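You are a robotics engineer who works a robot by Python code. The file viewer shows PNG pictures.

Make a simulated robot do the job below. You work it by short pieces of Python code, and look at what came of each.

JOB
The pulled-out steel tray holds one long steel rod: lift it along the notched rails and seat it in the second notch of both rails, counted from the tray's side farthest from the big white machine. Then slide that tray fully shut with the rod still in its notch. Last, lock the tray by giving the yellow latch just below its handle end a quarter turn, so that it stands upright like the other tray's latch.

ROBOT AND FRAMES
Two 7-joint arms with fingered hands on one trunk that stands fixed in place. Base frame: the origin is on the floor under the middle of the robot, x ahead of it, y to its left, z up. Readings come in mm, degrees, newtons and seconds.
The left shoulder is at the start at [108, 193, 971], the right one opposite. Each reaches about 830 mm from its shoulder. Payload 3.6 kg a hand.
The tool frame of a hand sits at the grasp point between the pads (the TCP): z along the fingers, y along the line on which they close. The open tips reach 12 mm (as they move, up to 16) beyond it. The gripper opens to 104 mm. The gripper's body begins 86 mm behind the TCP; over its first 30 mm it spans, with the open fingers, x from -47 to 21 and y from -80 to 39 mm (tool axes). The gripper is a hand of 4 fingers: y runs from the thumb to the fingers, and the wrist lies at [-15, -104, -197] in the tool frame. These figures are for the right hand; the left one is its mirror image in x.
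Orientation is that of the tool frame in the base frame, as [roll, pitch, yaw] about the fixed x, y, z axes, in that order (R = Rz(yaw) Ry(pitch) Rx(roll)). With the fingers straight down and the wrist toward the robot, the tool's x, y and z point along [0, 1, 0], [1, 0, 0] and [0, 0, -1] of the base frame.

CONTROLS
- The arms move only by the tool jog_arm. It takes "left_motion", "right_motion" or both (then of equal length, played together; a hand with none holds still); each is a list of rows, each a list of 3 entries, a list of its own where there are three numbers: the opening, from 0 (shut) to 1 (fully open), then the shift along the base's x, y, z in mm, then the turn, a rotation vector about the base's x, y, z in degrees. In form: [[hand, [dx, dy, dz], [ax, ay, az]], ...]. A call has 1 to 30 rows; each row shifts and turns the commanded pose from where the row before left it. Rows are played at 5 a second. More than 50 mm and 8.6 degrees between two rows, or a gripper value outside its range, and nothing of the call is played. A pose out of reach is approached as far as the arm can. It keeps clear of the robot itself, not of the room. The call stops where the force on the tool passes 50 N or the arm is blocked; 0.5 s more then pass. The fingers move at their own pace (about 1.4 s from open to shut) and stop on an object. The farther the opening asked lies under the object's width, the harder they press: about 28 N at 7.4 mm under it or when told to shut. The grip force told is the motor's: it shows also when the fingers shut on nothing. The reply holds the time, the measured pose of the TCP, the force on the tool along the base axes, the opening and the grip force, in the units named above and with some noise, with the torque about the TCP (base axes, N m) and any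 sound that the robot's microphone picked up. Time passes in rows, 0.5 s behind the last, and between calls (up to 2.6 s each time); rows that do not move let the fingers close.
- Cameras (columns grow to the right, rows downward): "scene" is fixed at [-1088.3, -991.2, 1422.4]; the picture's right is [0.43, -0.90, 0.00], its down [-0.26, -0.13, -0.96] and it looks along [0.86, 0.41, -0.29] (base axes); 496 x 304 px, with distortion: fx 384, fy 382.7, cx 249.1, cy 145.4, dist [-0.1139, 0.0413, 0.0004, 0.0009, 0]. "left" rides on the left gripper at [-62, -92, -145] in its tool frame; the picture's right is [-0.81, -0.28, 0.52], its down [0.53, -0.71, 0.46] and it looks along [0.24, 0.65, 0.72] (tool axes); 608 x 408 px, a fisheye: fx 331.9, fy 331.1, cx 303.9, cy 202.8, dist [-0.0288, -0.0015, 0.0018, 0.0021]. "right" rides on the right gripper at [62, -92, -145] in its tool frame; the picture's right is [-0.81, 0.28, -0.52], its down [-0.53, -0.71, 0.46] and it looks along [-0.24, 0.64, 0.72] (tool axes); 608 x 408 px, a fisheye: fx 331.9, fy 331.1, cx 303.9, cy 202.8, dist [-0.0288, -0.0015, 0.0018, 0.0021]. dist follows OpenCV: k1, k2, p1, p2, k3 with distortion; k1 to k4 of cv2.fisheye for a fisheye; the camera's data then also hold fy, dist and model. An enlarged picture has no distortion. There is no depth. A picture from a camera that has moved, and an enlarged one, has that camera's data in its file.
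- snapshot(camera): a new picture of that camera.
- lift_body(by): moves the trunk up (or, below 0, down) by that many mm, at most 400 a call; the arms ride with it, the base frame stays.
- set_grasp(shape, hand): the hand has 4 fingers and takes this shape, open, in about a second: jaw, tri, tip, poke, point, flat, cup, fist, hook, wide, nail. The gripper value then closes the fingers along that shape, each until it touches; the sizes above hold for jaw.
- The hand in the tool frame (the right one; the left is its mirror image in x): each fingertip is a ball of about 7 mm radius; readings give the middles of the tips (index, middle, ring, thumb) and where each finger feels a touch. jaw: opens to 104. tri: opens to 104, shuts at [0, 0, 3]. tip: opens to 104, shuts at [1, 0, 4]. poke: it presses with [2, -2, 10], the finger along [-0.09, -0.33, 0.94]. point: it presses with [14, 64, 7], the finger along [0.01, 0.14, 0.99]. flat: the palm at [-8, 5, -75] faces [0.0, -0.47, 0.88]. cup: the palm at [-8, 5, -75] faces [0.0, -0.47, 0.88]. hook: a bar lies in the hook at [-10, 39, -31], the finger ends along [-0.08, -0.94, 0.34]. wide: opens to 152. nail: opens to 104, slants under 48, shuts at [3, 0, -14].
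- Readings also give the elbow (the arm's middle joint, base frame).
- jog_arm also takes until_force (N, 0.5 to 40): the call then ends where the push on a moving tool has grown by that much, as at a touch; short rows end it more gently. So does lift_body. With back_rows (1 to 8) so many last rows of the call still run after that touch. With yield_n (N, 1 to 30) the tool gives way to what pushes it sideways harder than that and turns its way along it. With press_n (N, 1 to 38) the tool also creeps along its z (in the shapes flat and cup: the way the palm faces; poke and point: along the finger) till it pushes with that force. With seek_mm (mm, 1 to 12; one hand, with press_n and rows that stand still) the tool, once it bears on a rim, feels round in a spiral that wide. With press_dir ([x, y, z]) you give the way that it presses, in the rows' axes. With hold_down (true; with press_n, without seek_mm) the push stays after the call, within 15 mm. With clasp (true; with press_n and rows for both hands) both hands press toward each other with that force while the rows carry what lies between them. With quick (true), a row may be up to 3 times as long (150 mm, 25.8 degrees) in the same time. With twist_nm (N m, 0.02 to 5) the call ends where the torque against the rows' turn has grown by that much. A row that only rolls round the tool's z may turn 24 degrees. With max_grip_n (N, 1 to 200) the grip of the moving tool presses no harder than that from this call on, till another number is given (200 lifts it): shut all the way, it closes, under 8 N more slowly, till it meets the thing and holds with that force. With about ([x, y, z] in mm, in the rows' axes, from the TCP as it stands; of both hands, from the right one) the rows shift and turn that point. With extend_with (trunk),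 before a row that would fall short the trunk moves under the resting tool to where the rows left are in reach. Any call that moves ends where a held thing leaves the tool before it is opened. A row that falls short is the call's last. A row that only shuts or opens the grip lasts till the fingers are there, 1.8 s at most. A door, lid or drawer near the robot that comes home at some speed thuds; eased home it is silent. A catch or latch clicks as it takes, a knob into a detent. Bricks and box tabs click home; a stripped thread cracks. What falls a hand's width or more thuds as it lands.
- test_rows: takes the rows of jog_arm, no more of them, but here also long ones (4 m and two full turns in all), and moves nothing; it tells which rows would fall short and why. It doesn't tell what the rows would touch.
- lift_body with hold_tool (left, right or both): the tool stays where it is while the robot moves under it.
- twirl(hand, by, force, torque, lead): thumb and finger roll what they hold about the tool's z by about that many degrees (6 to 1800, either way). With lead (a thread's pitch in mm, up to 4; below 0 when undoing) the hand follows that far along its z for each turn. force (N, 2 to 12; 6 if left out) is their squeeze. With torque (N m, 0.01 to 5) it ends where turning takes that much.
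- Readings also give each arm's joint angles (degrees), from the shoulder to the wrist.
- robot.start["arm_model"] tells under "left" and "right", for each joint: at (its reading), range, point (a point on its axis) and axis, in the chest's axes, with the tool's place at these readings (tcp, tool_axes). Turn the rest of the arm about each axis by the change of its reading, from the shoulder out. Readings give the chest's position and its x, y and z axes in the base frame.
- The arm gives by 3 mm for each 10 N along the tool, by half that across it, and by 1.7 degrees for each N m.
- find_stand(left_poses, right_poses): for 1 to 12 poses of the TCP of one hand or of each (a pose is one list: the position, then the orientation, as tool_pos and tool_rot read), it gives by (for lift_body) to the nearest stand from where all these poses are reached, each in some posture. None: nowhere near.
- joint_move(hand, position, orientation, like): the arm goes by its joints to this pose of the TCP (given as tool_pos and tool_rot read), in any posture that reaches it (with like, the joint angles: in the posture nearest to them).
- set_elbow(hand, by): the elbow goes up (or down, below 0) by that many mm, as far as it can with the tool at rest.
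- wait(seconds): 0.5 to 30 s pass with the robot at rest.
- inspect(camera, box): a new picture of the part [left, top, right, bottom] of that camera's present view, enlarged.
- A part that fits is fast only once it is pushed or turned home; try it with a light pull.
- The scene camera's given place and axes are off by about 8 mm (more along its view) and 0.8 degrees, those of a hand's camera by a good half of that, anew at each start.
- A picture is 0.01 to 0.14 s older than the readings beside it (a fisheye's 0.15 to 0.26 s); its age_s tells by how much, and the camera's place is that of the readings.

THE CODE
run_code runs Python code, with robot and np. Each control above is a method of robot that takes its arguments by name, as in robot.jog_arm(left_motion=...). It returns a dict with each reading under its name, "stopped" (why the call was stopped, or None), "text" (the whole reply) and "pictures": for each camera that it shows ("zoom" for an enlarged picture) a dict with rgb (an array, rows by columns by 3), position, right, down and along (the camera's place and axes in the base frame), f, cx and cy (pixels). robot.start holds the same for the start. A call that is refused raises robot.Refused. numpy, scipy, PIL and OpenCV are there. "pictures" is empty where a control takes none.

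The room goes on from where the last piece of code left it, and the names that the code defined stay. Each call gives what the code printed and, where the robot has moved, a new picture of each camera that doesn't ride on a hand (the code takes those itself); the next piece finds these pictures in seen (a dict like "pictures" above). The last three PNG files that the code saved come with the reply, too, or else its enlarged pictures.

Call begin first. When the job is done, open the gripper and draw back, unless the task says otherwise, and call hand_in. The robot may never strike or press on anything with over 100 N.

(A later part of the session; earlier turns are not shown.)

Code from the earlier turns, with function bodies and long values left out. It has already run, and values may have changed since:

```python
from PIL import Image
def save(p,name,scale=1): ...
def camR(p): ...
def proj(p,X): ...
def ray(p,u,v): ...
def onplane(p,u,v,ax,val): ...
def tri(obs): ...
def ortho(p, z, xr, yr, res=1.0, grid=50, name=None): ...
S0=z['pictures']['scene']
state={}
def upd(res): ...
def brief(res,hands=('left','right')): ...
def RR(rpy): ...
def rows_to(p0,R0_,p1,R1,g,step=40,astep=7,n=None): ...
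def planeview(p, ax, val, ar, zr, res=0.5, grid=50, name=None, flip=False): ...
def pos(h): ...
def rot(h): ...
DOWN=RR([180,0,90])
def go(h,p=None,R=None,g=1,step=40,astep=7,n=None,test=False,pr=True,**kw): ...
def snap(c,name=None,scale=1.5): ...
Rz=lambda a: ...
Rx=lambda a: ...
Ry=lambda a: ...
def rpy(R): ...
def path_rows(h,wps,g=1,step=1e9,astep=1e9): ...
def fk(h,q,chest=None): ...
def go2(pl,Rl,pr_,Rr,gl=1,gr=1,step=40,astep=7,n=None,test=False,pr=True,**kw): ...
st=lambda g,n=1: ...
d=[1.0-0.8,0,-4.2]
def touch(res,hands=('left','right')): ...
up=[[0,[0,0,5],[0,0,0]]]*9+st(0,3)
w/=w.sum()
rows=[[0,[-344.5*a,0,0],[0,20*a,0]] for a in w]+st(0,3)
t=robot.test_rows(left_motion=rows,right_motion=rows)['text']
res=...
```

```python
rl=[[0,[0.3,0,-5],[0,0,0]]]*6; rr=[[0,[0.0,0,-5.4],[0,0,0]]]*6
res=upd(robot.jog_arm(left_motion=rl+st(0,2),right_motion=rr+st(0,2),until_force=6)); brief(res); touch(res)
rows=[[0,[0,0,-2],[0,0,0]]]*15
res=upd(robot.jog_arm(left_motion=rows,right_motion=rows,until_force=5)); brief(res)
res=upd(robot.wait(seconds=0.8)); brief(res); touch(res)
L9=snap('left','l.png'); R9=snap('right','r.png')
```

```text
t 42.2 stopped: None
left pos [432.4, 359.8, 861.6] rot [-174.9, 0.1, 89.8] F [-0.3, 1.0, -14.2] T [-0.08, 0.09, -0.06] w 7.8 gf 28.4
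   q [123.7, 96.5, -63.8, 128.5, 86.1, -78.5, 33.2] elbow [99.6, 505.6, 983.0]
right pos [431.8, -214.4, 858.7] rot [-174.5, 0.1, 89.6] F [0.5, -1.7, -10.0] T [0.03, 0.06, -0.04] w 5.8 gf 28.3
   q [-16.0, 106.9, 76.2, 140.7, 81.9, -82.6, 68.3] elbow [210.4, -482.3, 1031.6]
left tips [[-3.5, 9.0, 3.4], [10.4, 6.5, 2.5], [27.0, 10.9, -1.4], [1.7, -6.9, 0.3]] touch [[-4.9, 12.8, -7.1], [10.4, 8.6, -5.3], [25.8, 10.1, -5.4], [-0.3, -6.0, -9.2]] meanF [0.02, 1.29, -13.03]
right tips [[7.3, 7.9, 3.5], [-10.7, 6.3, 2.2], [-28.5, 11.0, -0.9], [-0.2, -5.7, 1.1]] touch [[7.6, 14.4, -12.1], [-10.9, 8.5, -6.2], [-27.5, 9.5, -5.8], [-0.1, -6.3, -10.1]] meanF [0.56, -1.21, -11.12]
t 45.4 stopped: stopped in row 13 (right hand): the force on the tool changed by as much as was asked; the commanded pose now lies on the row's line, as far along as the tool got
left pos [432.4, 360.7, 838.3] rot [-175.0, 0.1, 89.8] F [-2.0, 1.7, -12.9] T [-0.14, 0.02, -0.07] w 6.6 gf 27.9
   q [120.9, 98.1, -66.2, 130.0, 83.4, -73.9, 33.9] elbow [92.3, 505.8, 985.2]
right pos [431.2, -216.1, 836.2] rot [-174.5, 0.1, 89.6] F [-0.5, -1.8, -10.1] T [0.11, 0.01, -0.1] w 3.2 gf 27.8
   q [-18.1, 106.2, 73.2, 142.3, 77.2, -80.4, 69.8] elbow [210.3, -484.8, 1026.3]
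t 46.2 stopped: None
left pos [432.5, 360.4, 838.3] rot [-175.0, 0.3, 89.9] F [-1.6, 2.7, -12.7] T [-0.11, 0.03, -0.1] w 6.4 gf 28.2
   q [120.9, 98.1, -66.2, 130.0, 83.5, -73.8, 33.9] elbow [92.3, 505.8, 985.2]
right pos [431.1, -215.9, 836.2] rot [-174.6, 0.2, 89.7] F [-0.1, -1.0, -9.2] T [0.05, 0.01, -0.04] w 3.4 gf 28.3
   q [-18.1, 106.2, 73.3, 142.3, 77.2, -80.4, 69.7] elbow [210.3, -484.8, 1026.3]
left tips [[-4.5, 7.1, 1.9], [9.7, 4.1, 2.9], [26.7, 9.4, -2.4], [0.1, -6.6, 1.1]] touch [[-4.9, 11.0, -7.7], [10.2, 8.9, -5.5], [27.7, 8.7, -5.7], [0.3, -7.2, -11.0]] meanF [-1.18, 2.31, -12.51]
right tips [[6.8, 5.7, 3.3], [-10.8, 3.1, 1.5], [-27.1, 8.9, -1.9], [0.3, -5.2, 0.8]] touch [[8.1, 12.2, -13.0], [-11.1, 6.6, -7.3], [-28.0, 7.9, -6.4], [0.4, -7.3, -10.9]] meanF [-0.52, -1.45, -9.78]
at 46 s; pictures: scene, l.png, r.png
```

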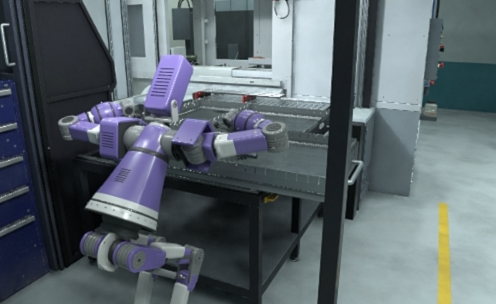

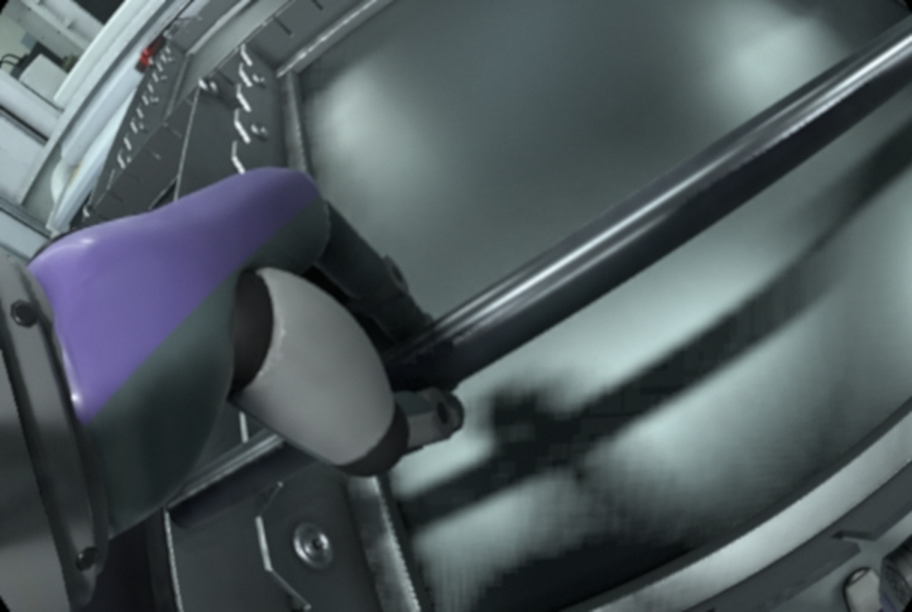

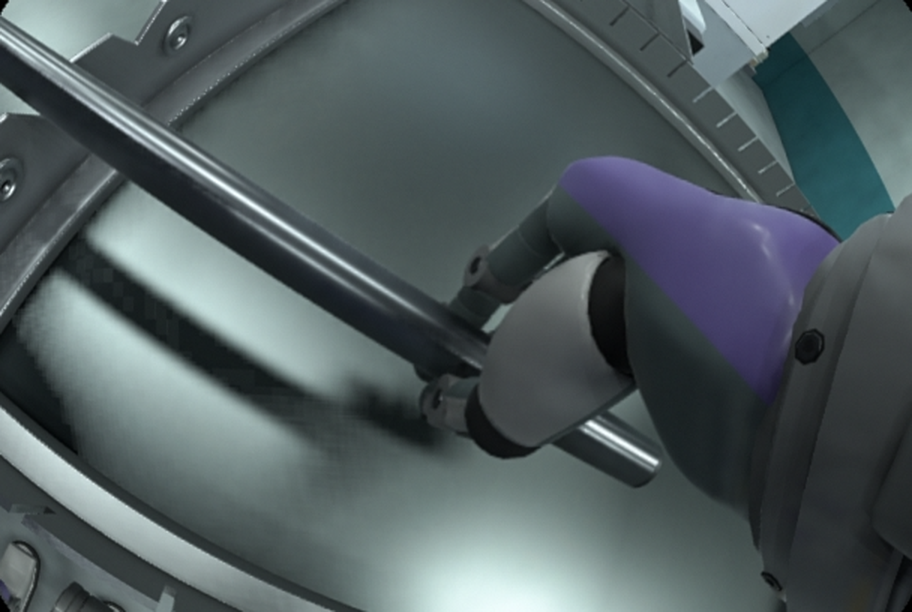

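```python
res=upd(robot.jog_arm(left_motion=[[0,[-0.2,0,-1.5],[0,0,0]]]*4+st(0,3),right_motion=[[0,[0,0,-1],[0,0,0]]]*4+st(0,3))); brief(res); touch(res)
```

```text
t 47.7 stopped: None
left pos [431.8, 360.0, 834.9] rot [-175.2, 0.1, 89.8] F [-3.9, 1.5, -7.4] T [-0.05, -0.01, -0.08] w 6.3 gf 27.6
   q [120.4, 98.5, -66.5, 130.4, 82.8, -72.9, 34.1] elbow [88.7, 503.6, 985.6]
right pos [430.3, -215.7, 833.4] rot [-174.8, 0.2, 89.5] F [-1.9, -1.1, -5.8] T [0.02, -0.08, -0.12] w 3.2 gf 27.6
   q [-18.3, 105.9, 72.9, 142.8, 76.5, -80.2, 70.0] elbow [208.4, -485.7, 1025.0]
left tips [[-4.2, 6.2, 1.6], [10.1, 3.1, 2.7], [27.6, 8.9, -1.7], [-0.6, -5.9, 1.0]] touch [[-4.9, 12.3, -13.5], [10.1, 6.1, -5.9], [26.9, 7.8, -7.5], [-0.9, -7.4, -10.2]] meanF [-3.51, 1.21, -7.44]
right tips [[7.9, 6.0, 2.8], [-10.8, 3.1, 1.5], [-27.6, 9.2, -2.0], [0.3, -5.2, 0.8]] touch [[8.8, 11.4, -12.8], [-10.7, 7.3, -6.6], [-27.6, 8.0, -7.8], [0.8, -7.7, -11.2]] meanF [-2.21, -0.5, -5.62]
at 48 s; pictures: scene
```

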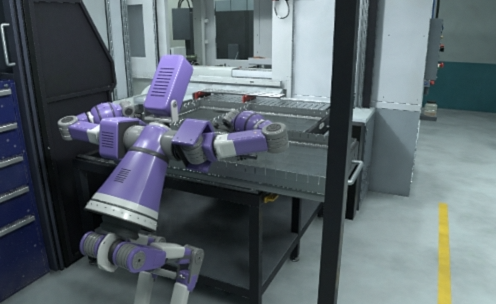

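```python
res=upd(robot.jog_arm(left_motion=[[0,[-1,0,-1],[0,0,0]]]*2+st(0,2),right_motion=[[0,[-0.5,0,-0.5],[0,0,0]]]*2+st(0,2))); touch(res)
rows=[[g,[0,0,0],[0,0,0]] for g in (0.05,0.1,0.15,0.2,0.25,0.3,0.4,0.5,0.5,0.5)]
res=upd(robot.jog_arm(left_motion=rows,right_motion=rows)); brief(res); touch(res)
rows=[[0.5,[1,0,12],[0,0,0]]]*9
res=upd(robot.jog_arm(left_motion=rows,right_motion=rows,until_force=6)); brief(res)
upd(robot.wait(seconds=0.6))
L10=snap('left','l.png'); R10=snap('right','r.png')
ims=[planeview(R10,1,-15,(300,700),(780,920),0.4),planeview(L10,1,462,(300,700),(780,920),0.4)]
Image.fromarray(np.vstack(ims)).save('a.png')
```

```text
left tips [[-4.2, 6.2, 1.6], [10.1, 3.1, 2.7], [27.6, 8.9, -1.7], [-0.6, -5.9, 1.0]] touch [[-5.2, 12.0, -13.5], [9.9, 5.7, -5.9], [27.2, 8.4, -8.4], [-1.1, -7.1, -11.5]] meanF [-1.42, 1.14, -7.29]
right tips [[7.9, 6.0, 2.8], [-10.8, 3.1, 1.5], [-27.6, 9.2, -2.0], [0.3, -5.2, 0.8]] touch [[9.8, 12.2, -13.3], [-11.8, 6.2, -5.5], [-27.8, 7.9, -8.4], [0.1, -7.3, -12.1]] meanF [-2.31, -1.54, -4.61]
t 54.6 stopped: None
left pos [428.6, 359.9, 833.0] rot [-175.0, 0.1, 89.8] F [0.1, -0.3, 0.5] T [0.01, 0.03, 0.0] w 50.2 gf 0.1
   q [120.1, 98.8, -66.6, 130.7, 82.9, -72.7, 34.1] elbow [87.8, 505.6, 985.4]
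right pos [430.5, -215.6, 833.2] rot [-174.6, 0.2, 89.8] F [-0.4, 0.1, 0.3] T [-0.01, 0.01, 0.02] w 49.7 gf 0.0
   q [-18.2, 106.0, 72.7, 142.7, 76.6, -80.1, 69.9] elbow [206.5, -485.7, 1023.6]
left tips [[-5.9, 32.8, 4.0], [11.3, 33.7, 3.9], [27.1, 33.5, 0.3], [0.6, -33.8, 3.1]] touch None meanF [-0.23, 0.15, -0.94]
right tips [[5.2, 31.5, 4.6], [-12.6, 32.5, 4.4], [-28.9, 32.5, 0.1], [0.0, -34.4, 3.1]] touch None meanF [0.07, -0.16, -0.62]
t 59.4 stopped: None
left pos [438.6, 360.4, 939.4] rot [-175.1, 0.1, 89.8] F [0.1, -0.3, 0.3] T [-0.03, 0.0, 0.01] w 50.2 gf 0.1
   q [128.1, 87.4, -51.5, 119.9, 91.4, -94.9, 32.0] elbow [147.1, 501.3, 984.8]
right pos [440.6, -215.9, 937.8] rot [-174.6, 0.2, 89.8] F [-1.3, 0.9, -0.4] T [0.03, -0.01, -0.02] w 49.7 gf 0.0
   q [-6.6, 112.1, 80.9, 130.7, 94.6, -88.9, 62.4] elbow [213.4, -469.8, 1063.7]
at 60 s; pictures: scene, l.png, r.png, a.png
```

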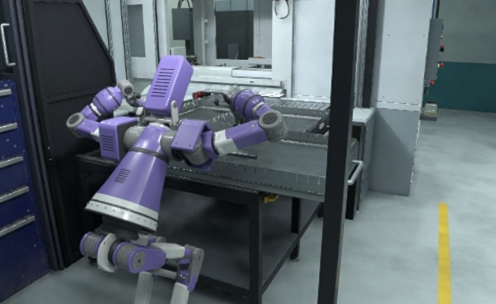

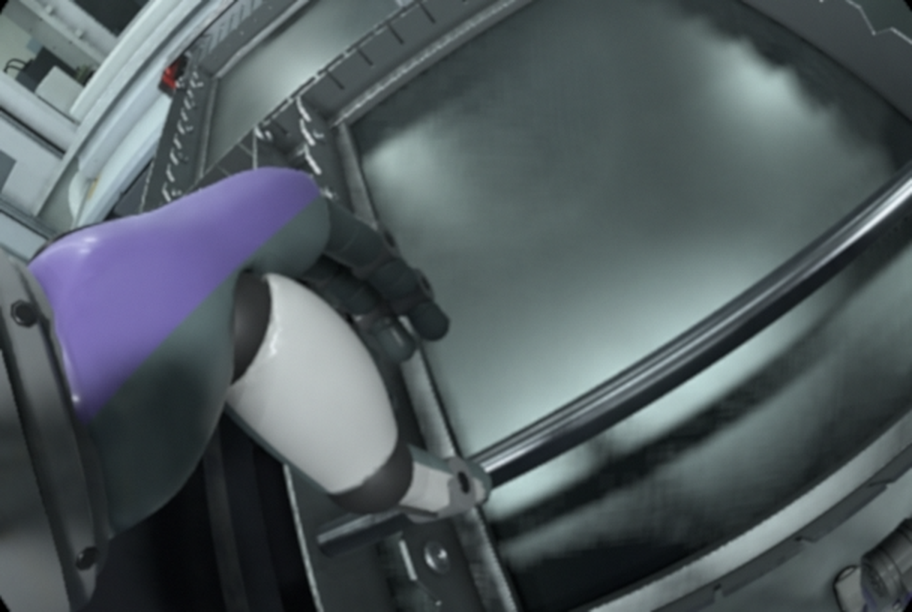

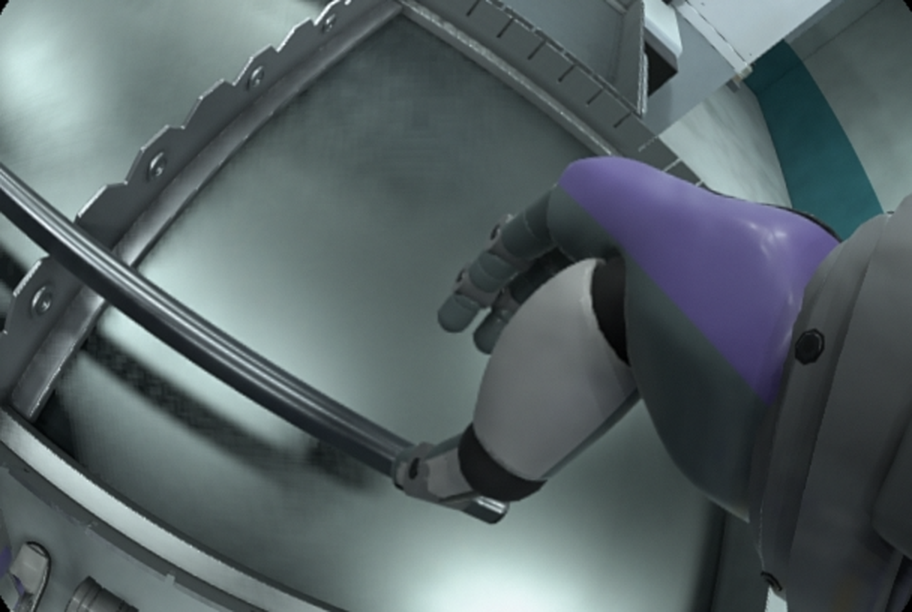

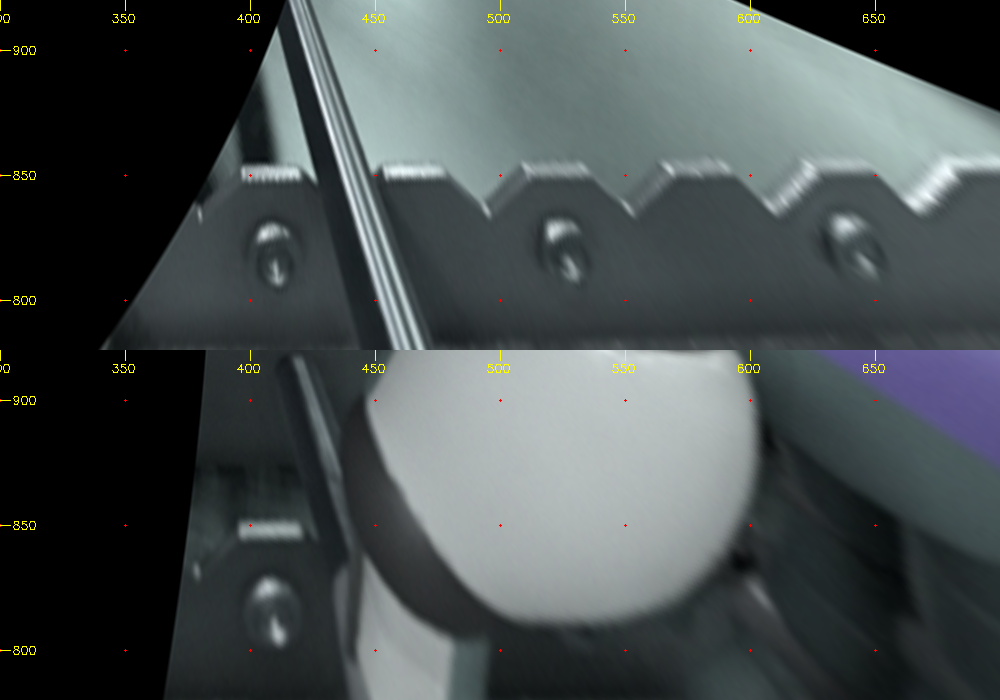

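```python
go2([420,450,1020],Rz(-10)*DOWN,[430,-330,1020],DOWN,gl=1,gr=1,pr=False)
go2([350,650,1020],Rz(-35)*DOWN,[430,-450,1020],Rz(-50)*DOWN,test=True)
go2([350,650,1020],Rz(-35)*DOWN,[430,-450,1020],Rz(-50)*DOWN,step=30,astep=6)
upd(robot.wait(seconds=0.8))
L11=snap('left','l.png'); R11=snap('right','r.png')
planeview(L11,1,462,(280,800),(780,920),0.5,name='a.png');
```

```text
left hand would fall short: row 6, 7, 8 (row 6: joint 1, 6 at its end (1 is at the shoulder); short by 16.0 mm and 2.0 degrees; the last pose is in reach with the trunk moved by 50.0 mm; with extend_with the robot looks for a place from which the rows are in reach)
left fingertips at the last pose, as now bent (base frame): [[397.0, 612.0, 1017.0], [407.0, 626.0, 1016.0], [417.0, 638.0, 1020.0], [303.0, 685.0, 1018.0]]
right fingertips at the last pose, as now bent (base frame): [[472.0, -491.0, 1020.0], [459.0, -502.0, 1019.0], [446.0, -513.0, 1023.0], [391.0, -403.0, 1022.0]]
t 63.4 stopped: None
left pos [374.0, 589.2, 1017.5] rot [179.8, -0.4, 62.9] F [-0.2, -0.3, -0.5] T [0.0, 0.04, -0.01] w 101.9 gf 0.1
   q [146.1, 85.9, -50.5, 62.4, 93.6, -115.2, -42.6] elbow [144.4, 503.2, 1005.2]
right pos [428.9, -424.3, 1023.1] rot [179.9, 0.1, 51.3] F [-0.3, -0.8, 0.7] T [0.01, 0.0, -0.03] w 95.2 gf 0.1
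   q [-4.6, 98.6, 89.7, 113.5, 77.9, -114.3, 59.0] elbow [157.6, -495.6, 1032.7]
at 65 s; pictures: scene, l.png, r.png, a.png
```

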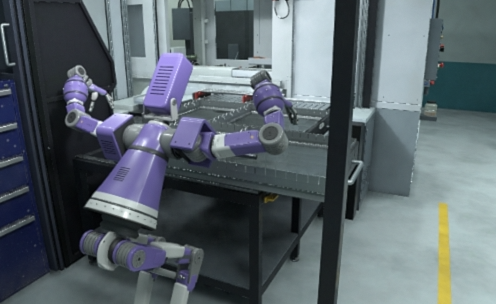

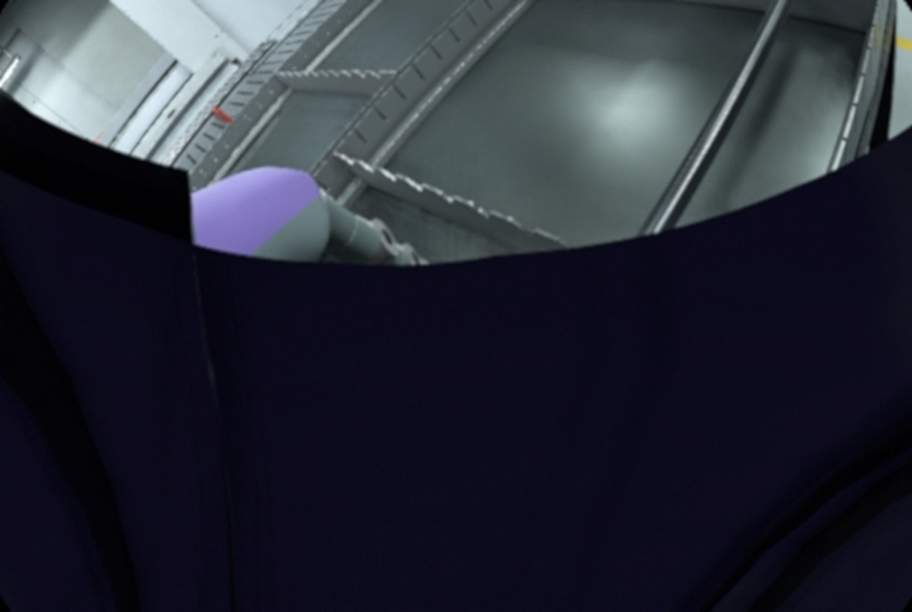

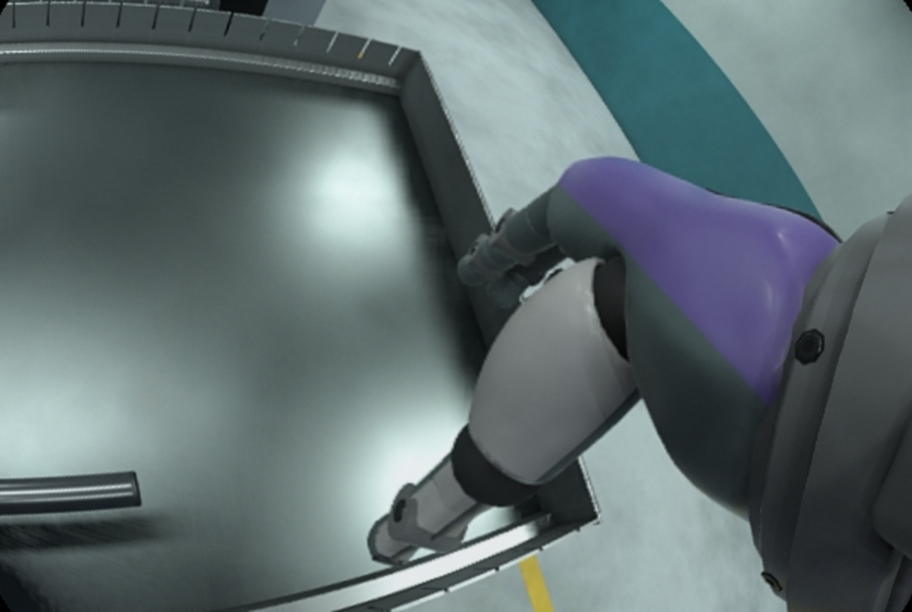

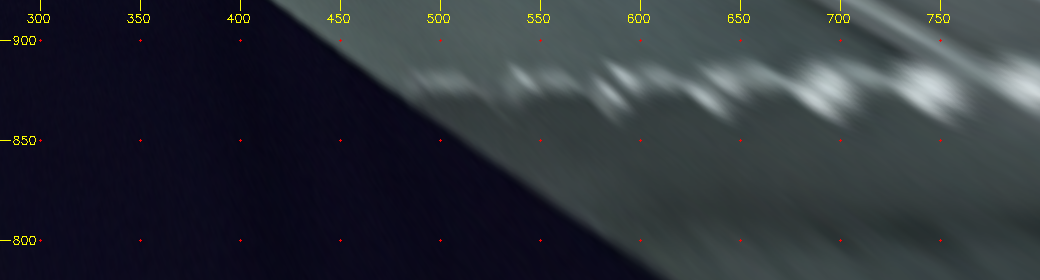

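```python
print(res['text'][:300] if 0 else '')
def safe_go(h,p,R,g=1,**kw):
    rows=rows_to(pos(h),rot(h),p,R,g,kw.pop('step',35),kw.pop('astep',6.5))
    t=robot.test_rows(**{h+'_motion':rows})['text']
    if not t.startswith('every row'):
        print('NOT RUN:',t); return None
    res=upd(robot.jog_arm(**{h+'_motion':rows},**kw)); brief(res,[h]); return res
safe_go('left',[430,500,1010],Rz(-10)*Ry(-8)*DOWN)
upd(robot.wait(seconds=0.6)); L11=snap('left','l.png')
for p,R in (([430,600,1000],Rz(-30)*Ry(-10)*DOWN),([400,620,980],Rz(-20)*Ry(-5)*DOWN),([430,680,1000],Rz(-20)*Ry(-10)*DOWN)):
    go('left',p,R,test=True)
ortho(L11,850,(250,700),(100,650),0.6,name='a.png');
```

```text
t 68.1 stopped: None
left pos [429.1, 497.8, 1010.8] rot [172.3, 0.0, 79.8] F [-1.2, 0.1, -0.1] T [0.04, 0.01, 0.0] w 101.9 gf 0.1
   q [137.2, 95.7, -54.5, 94.6, 100.4, -89.2, -7.5] elbow [98.2, 503.8, 993.5]
every row is in reach
left fingertips at the last pose, as now bent (base frame): [[479.0, 566.0, 1008.0], [488.0, 580.0, 1007.0], [496.0, 594.0, 1010.0], [381.0, 628.0, 989.0]]
every row is in reach
left fingertips at the last pose, as now bent (base frame): [[455.0, 594.0, 983.0], [460.0, 610.0, 982.0], [466.0, 625.0, 985.0], [346.0, 639.0, 974.0]]
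left hand would fall short: row 5 (row 5: the arm is stretched; short by 16.0 mm and 1.0 degrees; the last pose is in reach with the trunk moved by 100.0 mm; with extend_with the robot looks for a place from which the rows are in reach)
left fingertips at the last pose, as now bent (base frame): [[484.0, 654.0, 1008.0], [490.0, 670.0, 1007.0], [496.0, 685.0, 1011.0], [376.0, 699.0, 989.0]]
at 70 s; pictures: scene, l.png, a.png
```

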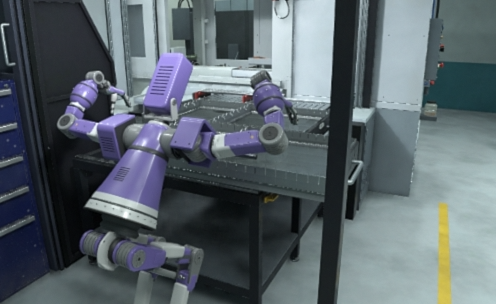

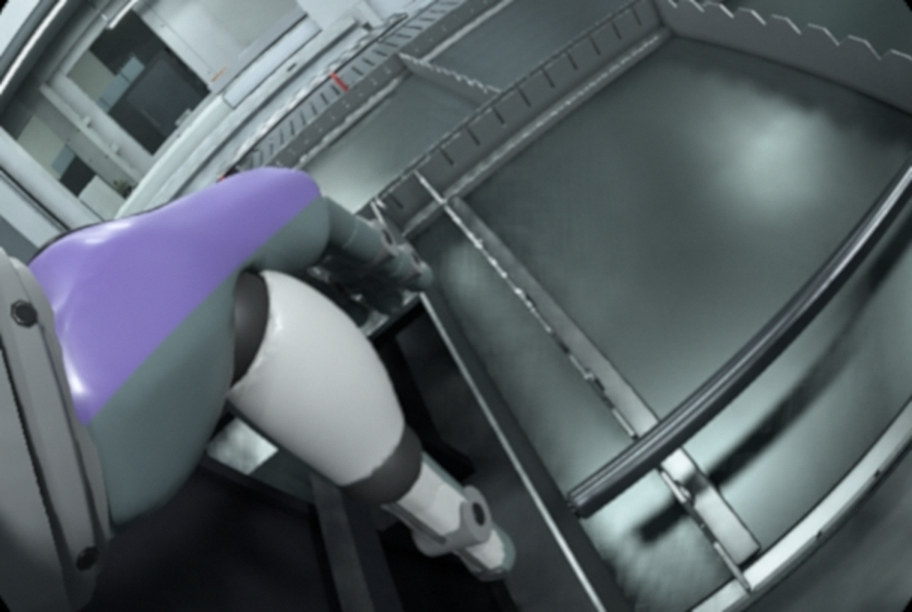

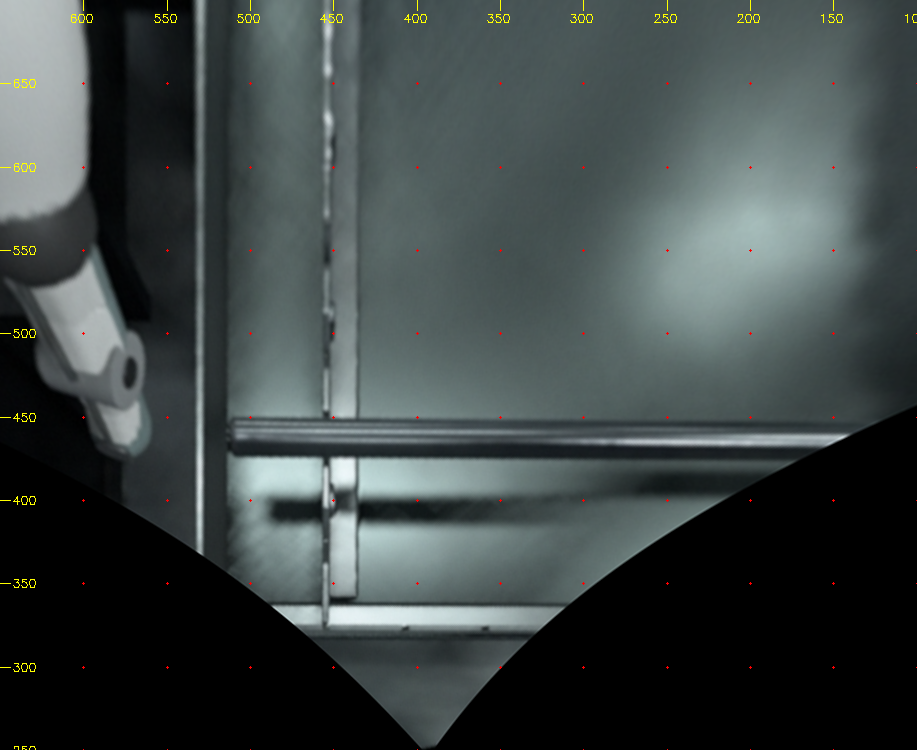

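```python
safe_go('left',[430,610,985],Rz(-30)*Ry(-10)*DOWN)
upd(robot.wait(seconds=0.6)); L12=snap('left','l.png')
planeview(L12,1,456,(280,800),(780,920),0.5,name='a.png');
safe_go('left',[470,430,1030],Ry(-10)*DOWN)
safe_go('right',[480,-590,1020],Rz(-55)*Ry(-20)*DOWN)
upd(robot.wait(seconds=0.6)); R12=snap('right','r.png')
```

```text
t 73.0 stopped: None
left pos [430.1, 610.0, 986.6] rot [169.5, 0.1, 60.2] F [0.1, -0.1, 0.4] T [0.03, 0.0, -0.01] w 101.9 gf 0.1
   q [139.8, 80.7, -46.2, 46.4, 96.6, -107.1, -54.5] elbow [176.5, 501.3, 1005.5]
t 76.2 stopped: None
left pos [470.3, 429.2, 1029.7] rot [169.9, 0.0, 90.1] F [0.4, -0.7, -0.9] T [0.05, 0.0, 0.03] w 101.9 gf 0.0
   q [129.7, 86.7, -41.7, 105.4, 88.0, -92.1, 17.6] elbow [145.7, 506.2, 989.5]
t 77.7 stopped: None
right pos [480.9, -590.3, 1021.6] rot [160.6, 0.0, 34.5] F [-0.1, 0.6, -0.5] T [-0.02, -0.02, 0.02] w 95.2 gf 0.1
   q [-3.6, 93.4, 79.7, 100.2, 47.4, -96.3, 51.3] elbow [144.6, -502.2, 1000.0]
at 79 s; pictures: scene, l.png, a.png, r.png
```

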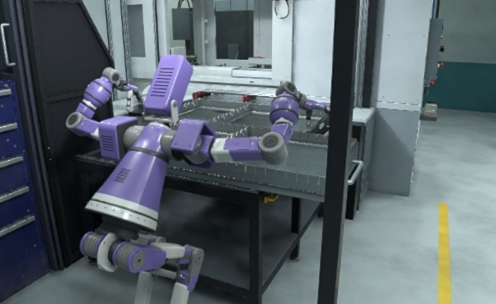

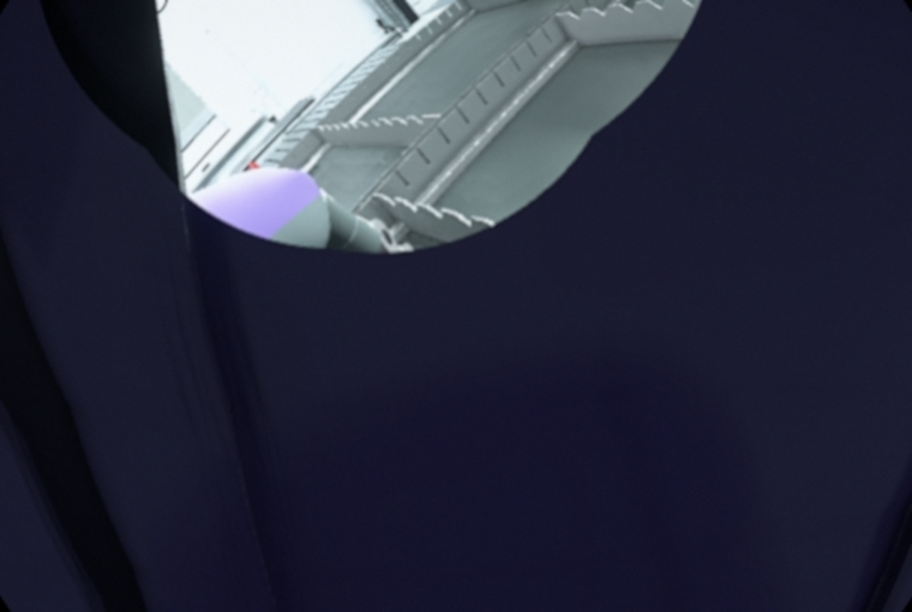

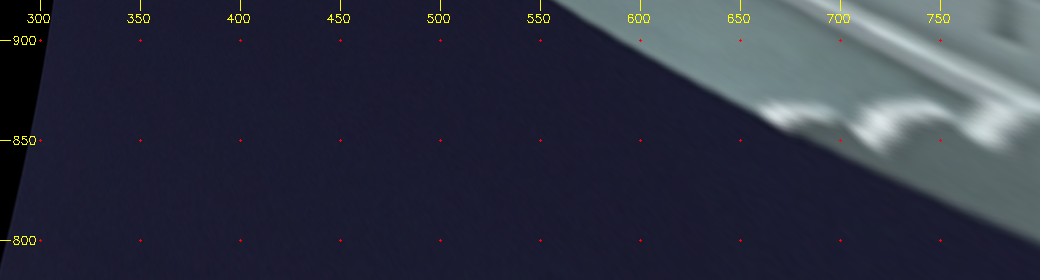

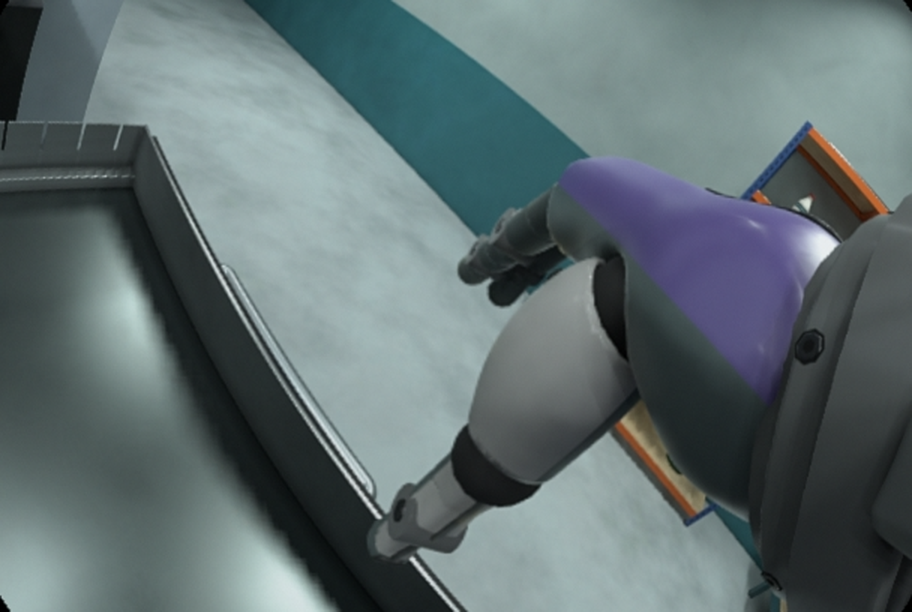

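```python
k=7.086
print('near',tri([(S0,240+765/k,150+220/k),(R12,373/1.5,487/1.5)]))
print('far',tri([(S0,240+838/k,150+88/k),(R12,228/1.5,268/1.5)]))
safe_go('left',[520,150,1080],Rz(-30)*Ry(-25)*DOWN)
safe_go('left',[470,-20,1100],Rz(-60)*Ry(-45)*DOWN)
upd(robot.wait(seconds=0.6)); L13=snap('left','l.png')
```

```text
near (array([ 495.3, -718.5,  789.2]), [6.8, 6.8])
far (array([ 757.1, -714.8,  792.6]), [7.3, 7.3])
t 83.0 stopped: None
left pos [521.9, 150.5, 1079.6] rot [155.1, 0.1, 60.0] F [-0.4, 0.1, -0.5] T [0.0, -0.01, -0.01] w 101.9 gf 0.1
   q [133.7, 55.7, -42.0, 116.5, 83.1, -82.1, 31.5] elbow [299.4, 437.2, 1006.7]
t 84.9 stopped: None
left pos [467.6, -21.1, 1101.3] rot [134.9, -0.3, 30.0] F [0.0, 0.0, 0.0] T [0.02, 0.02, -0.01] w 101.9 gf 0.1
   q [125.9, 41.4, -40.0, 124.2, 79.5, -56.0, 29.3] elbow [357.1, 383.7, 971.4]
at 86 s; pictures: scene, l.png
```

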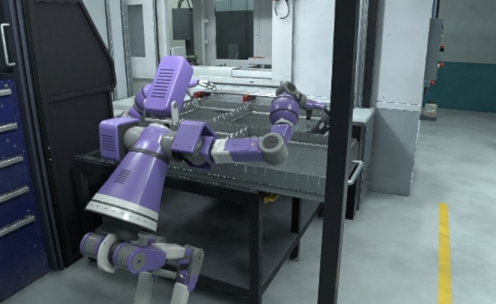

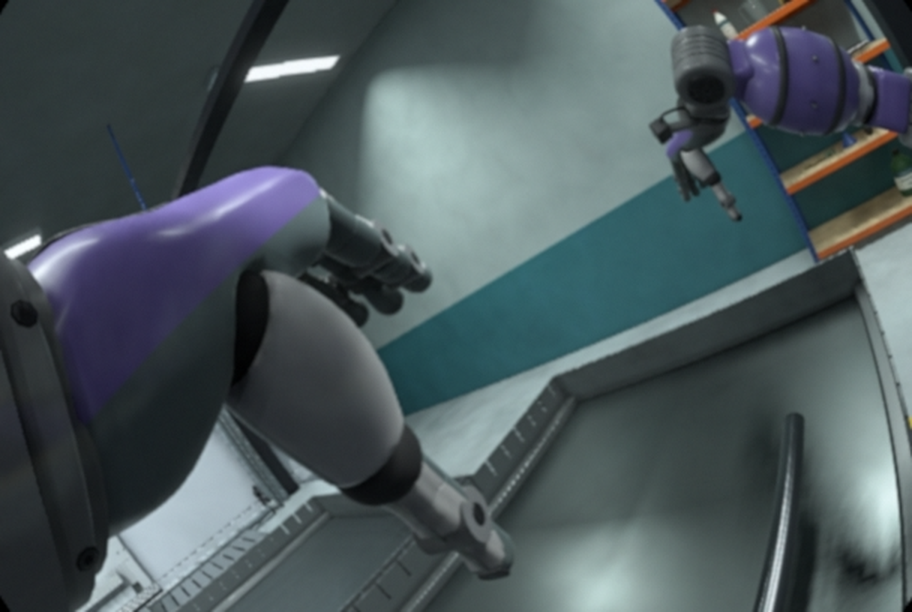

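```python
for u,v in ((872,5),(890,35),(908,62),(910,300)):
    print(onplane(L13,u/1.5,v/1.5,1,-740))
for x in (-100,0,100,200,250):
    y=-765+0.22*x
    print(x,[(proj(L13,[x,y,z])*1.5).round() for z in (700,900,1100,1300)])
z=robot.inspect(camera='left',box=[488,0,608,90]); save(z['pictures']['zoom'],'z1.png',1)
```

```text
[  81.2 -740.  1134.3]
[  82.4 -740.  1082.4]
[  78.  -740.  1033.9]
[ 250.3 -740.   682. ]
-100 [array([1043.,  202.]), array([1007.,   94.]), array([951., -17.]), array([ 876., -121.])]
0 [array([1009.,  229.]), array([973., 119.]), array([915.,   5.]), array([ 838., -100.])]
100 [array([973., 256.]), array([935., 146.]), array([876.,  30.]), array([797., -78.])]
200 [array([933., 284.]), array([894., 174.]), array([832.,  57.]), array([752., -52.])]
250 [array([911., 298.]), array([871., 189.]), array([809.,  72.]), array([729., -38.])]
at 88 s; pictures: z1.png
```

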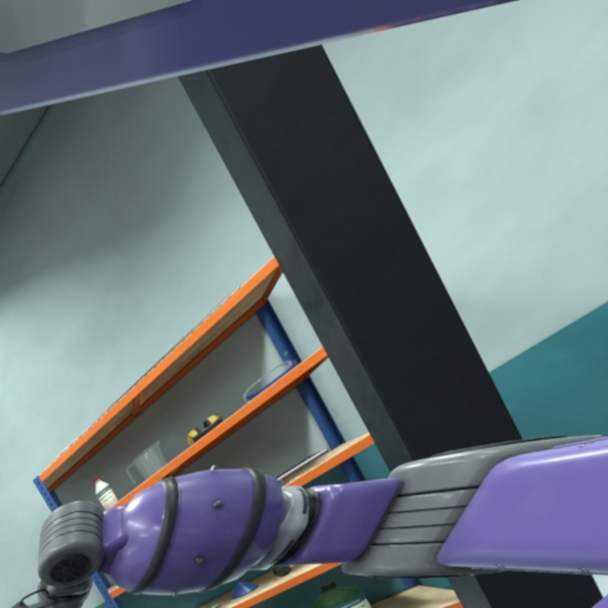

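```python
safe_go('left',[520,150,1080],Rz(-20)*Ry(-20)*DOWN)
safe_go('left',[480,300,1060],Ry(-15)*DOWN)
for p,R in (([500,-740,960],Rz(-30)*Ry(-20)*DOWN),([480,-760,960],Rz(-45)*Ry(-20)*DOWN),([500,-720,930],Ry(-25)*Rz(-90)*DOWN),([520,-720,795],Ry(-25)*Rz(-90)*DOWN),([520,-730,795],Ry(-35)*Rx(10)*Rz(-90)*DOWN),([520,-720,795],Ry(-15)*Rz(-90)*DOWN)):
    print(p,np.round(rpy(R))); go('right',p,R,test=True)
```

```text
t 91.9 stopped: None
left pos [520.3, 149.9, 1078.8] rot [160.3, 0.1, 70.1] F [-1.0, -0.2, 0.5] T [0.01, 0.04, -0.02] w 101.9 gf 0.0
   q [143.1, 51.3, -48.7, 114.9, 79.7, -92.3, 41.9] elbow [311.6, 422.3, 1030.7]
t 93.6 stopped: None
left pos [477.2, 302.2, 1058.7] rot [164.7, 0.1, 90.1] F [0.9, -0.4, -0.4] T [-0.01, 0.02, 0.0] w 101.9 gf 0.1
   q [139.1, 72.2, -44.1, 119.4, 81.7, -99.8, 41.6] elbow [216.7, 487.9, 1009.4]
[500, -740, 960] [160.  -0.  60.]
every row is in reach
right fingertips at the last pose, as now bent (base frame): [[552.0, -761.0, 977.0], [544.0, -776.0, 976.0], [534.0, -790.0, 979.0], [452.0, -711.0, 938.0]]
[480, -760, 960] [160.  -0.  45.]
every row is in reach
right fingertips at the last pose, as now bent (base frame): [[525.0, -794.0, 977.0], [513.0, -806.0, 976.0], [500.0, -817.0, 979.0], [441.0, -719.0, 938.0]]
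[500, -720, 930] [180. -25.   0.]
every row is in reach
right fingertips at the last pose, as now bent (base frame): [[507.0, -778.0, 929.0], [492.0, -778.0, 920.0], [475.0, -778.0, 917.0], [500.0, -659.0, 928.0]]
[520, -720, 795] [180. -25.   0.]
every row is in reach
right fingertips at the last pose, as now bent (base frame): [[527.0, -778.0, 794.0], [512.0, -778.0, 786.0], [495.0, -778.0, 783.0], [521.0, -659.0, 793.0]]
[520, -730, 795] [-170.  -35.    0.]
every row is in reach
right fingertips at the last pose, as now bent (base frame): [[533.0, -786.0, 787.0], [520.0, -786.0, 776.0], [503.0, -787.0, 770.0], [515.0, -669.0, 802.0]]
[520, -720, 795] [180. -15.   0.]
every row is in reach
right fingertips at the last pose, as now bent (base frame): [[527.0, -778.0, 793.0], [511.0, -778.0, 788.0], [493.0, -778.0, 787.0], [521.0, -659.0, 793.0]]
at 94 s; pictures: scene
```

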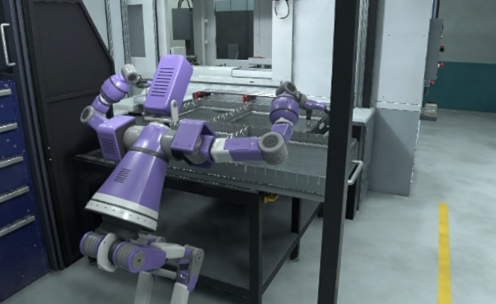

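```python
safe_go('right',[480,-780,960],Rz(-45)*Ry(-20)*DOWN)
upd(robot.wait(seconds=0.8)); R13=snap('right','r.png')
safe_go('right',[470,-790,940],Rz(-20)*Ry(-25)*DOWN)
upd(robot.wait(seconds=0.8)); R14=snap('right','r2.png')
a=ortho(R13,795,(280,980),(-850,-550),0.8); b=ortho(R14,795,(280,980),(-850,-550),0.8); c=ortho(R12,795,(280,980),(-850,-550),0.8)
Image.fromarray(np.hstack([a,b,c])).save('a.png'); print(R13['position'],R14['position'],R12['position'])
```

```text
t 97.9 stopped: None
right pos [477.7, -779.1, 959.2] rot [160.0, -0.1, 45.0] F [0.4, 0.0, 0.4] T [-0.02, -0.01, 0.01] w 95.2 gf 0.1
   q [-4.5, 93.0, 72.2, 57.0, 64.5, -58.6, 12.3] elbow [145.7, -502.9, 995.9]
t 101.0 stopped: None
right pos [472.3, -790.8, 940.2] rot [155.0, 0.2, 70.0] F [-0.5, 0.3, -0.7] T [0.05, 0.01, 0.0] w 95.2 gf 0.0
   q [-8.6, 96.4, 71.5, 32.1, 110.1, -55.2, -42.1] elbow [161.7, -500.4, 1006.6]
[ 428.1 -639.3 1064.4] [ 358.7 -684.6 1033.6] [ 455.4 -444.1 1125.9]
at 102 s; pictures: scene, r.png, r2.png, a.png
```

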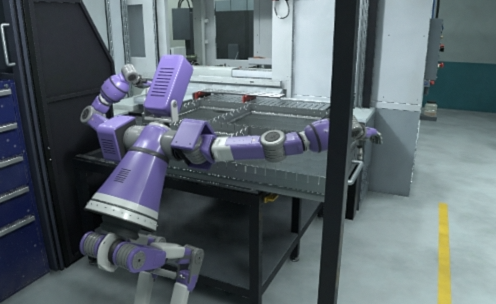

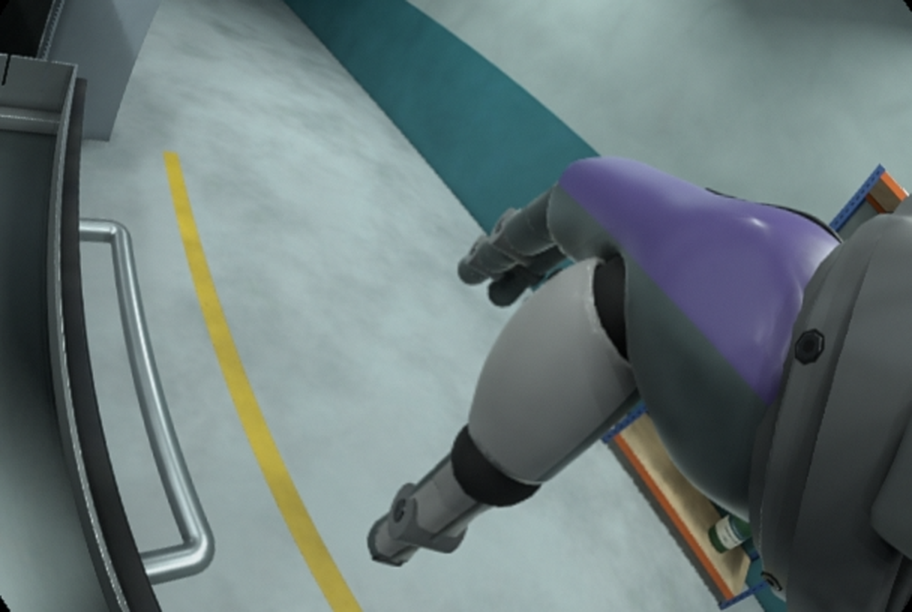

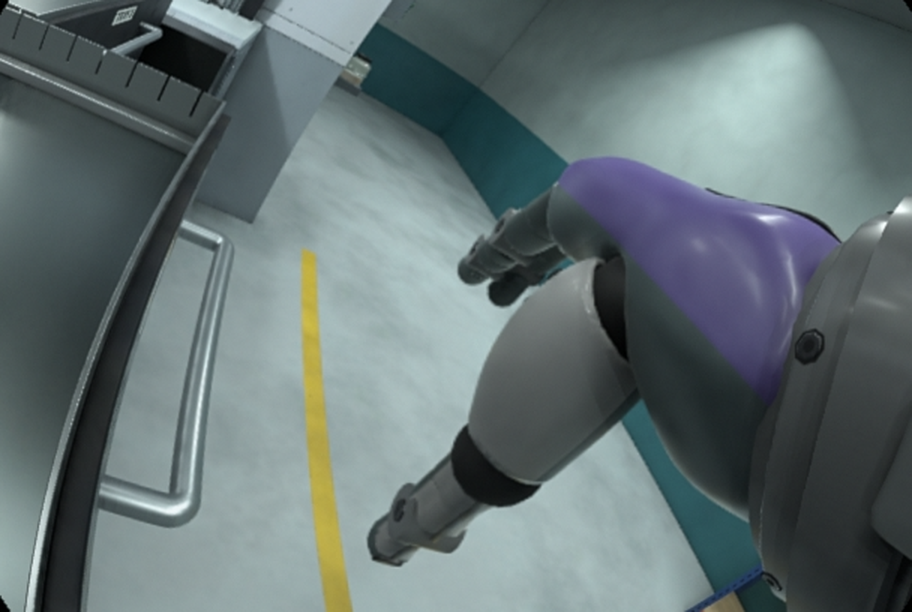

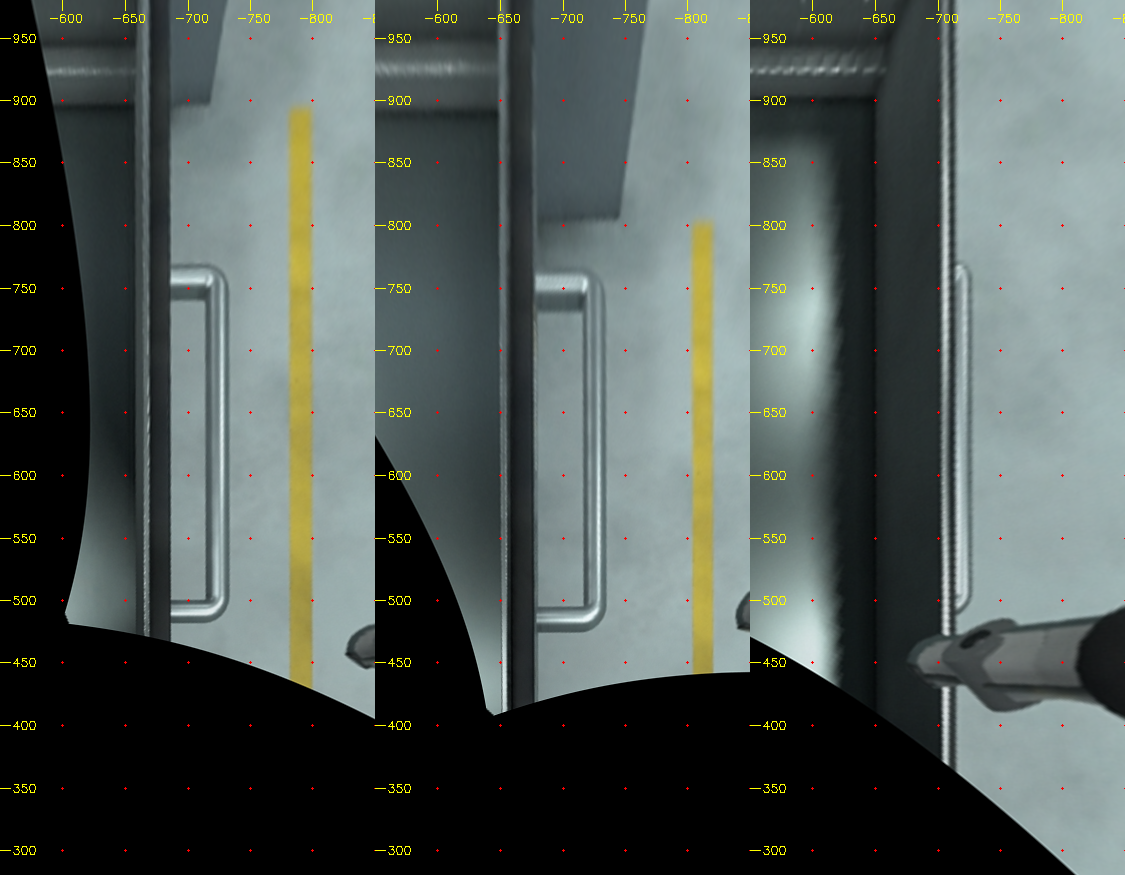

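```python
for ty,tx,x in ((15,15,540),(20,15,540),(25,15,540),(20,10,540),(25,12,550)):
    R=Ry(-ty)*Rx(tx)*Rz(-90)*DOWN; zt=R.apply([0,0,1])
    P=np.array([x,-727,779.])
    rows=path_rows('right',[([470,-740,940],Rz(-50)*Ry(-20)*DOWN),(P-110*zt,R),(P,R),(P+[0,150,0],R),(P+[0,320,0],R),(P+[0,320,0]-110*zt,R)],g=0.42)
    print(ty,tx,x,robot.test_rows(right_motion=rows)['text'].split('\n')[0][:250])
```

```text
15 15 540 right hand would fall short: row 2, 3 (row 2: the arm is stretched; short by 11.0 mm and 8.0 degrees; another posture of the arm reaches the last pose; with extend_with the robot looks for a place from which the rows are in reach)
20 15 540 every row is in reach
25 15 540 every row is in reach
20 10 540 every row is in reach
25 12 550 every row is in reach
at 104 s; pictures: scene
```

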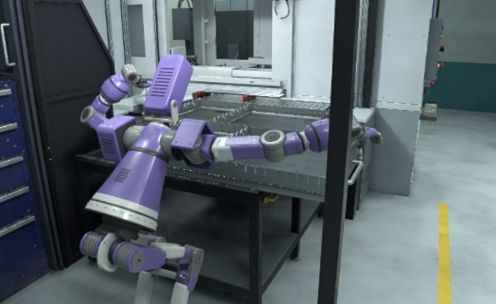

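```python
RH=Ry(-22)*Rx(13)*Rz(-90)*DOWN; zt=RH.apply([0,0,1]); PH=np.array([543,-727,779.])
safe_go('right',[470,-740,940],Rz(-50)*Ry(-20)*DOWN,g=0.42)
safe_go('right',PH-110*zt,RH,g=0.42,step=25,astep=5)
upd(robot.wait(seconds=0.8)); R15=snap('right','r.png')
print(fk('right',state['right_joint angles'])[2])
ortho(R15,782,(400,850),(-850,-550),0.6,name='a.png'); print(R15['position'])
```

```text
t 108.0 stopped: None
right pos [470.2, -738.9, 940.8] rot [159.8, 0.1, 39.8] F [0.1, -0.2, 0.7] T [0.01, -0.01, -0.01] w 40.0 gf 0.0
   q [-3.3, 85.5, 71.0, 76.5, 51.6, -65.8, 29.6] elbow [116.0, -502.4, 967.7]
t 110.7 stopped: None
right pos [501.4, -751.1, 876.0] rot [-167.1, -22.3, 0.2] F [0.5, -0.4, 0.1] T [0.03, 0.01, 0.01] w 44.1 gf 0.1
   q [-23.4, 106.7, 72.6, 32.8, 82.4, -69.1, 53.1] elbow [214.7, -482.4, 1016.2]
[[ 108.5 -124.2  971.2]
 [ 108.5 -192.2  971.2]
 [ 132.4 -281.9  983.6]
 [ 215.9 -483.1 1016.7]
 [ 264.  -565.3 1032.9]
 [ 407.  -693.7 1070.6]
 [ 426.  -716.1 1024.1]]
[ 498.8 -694.8 1051.3]
at 111 s; pictures: scene, r.png, a.png
```

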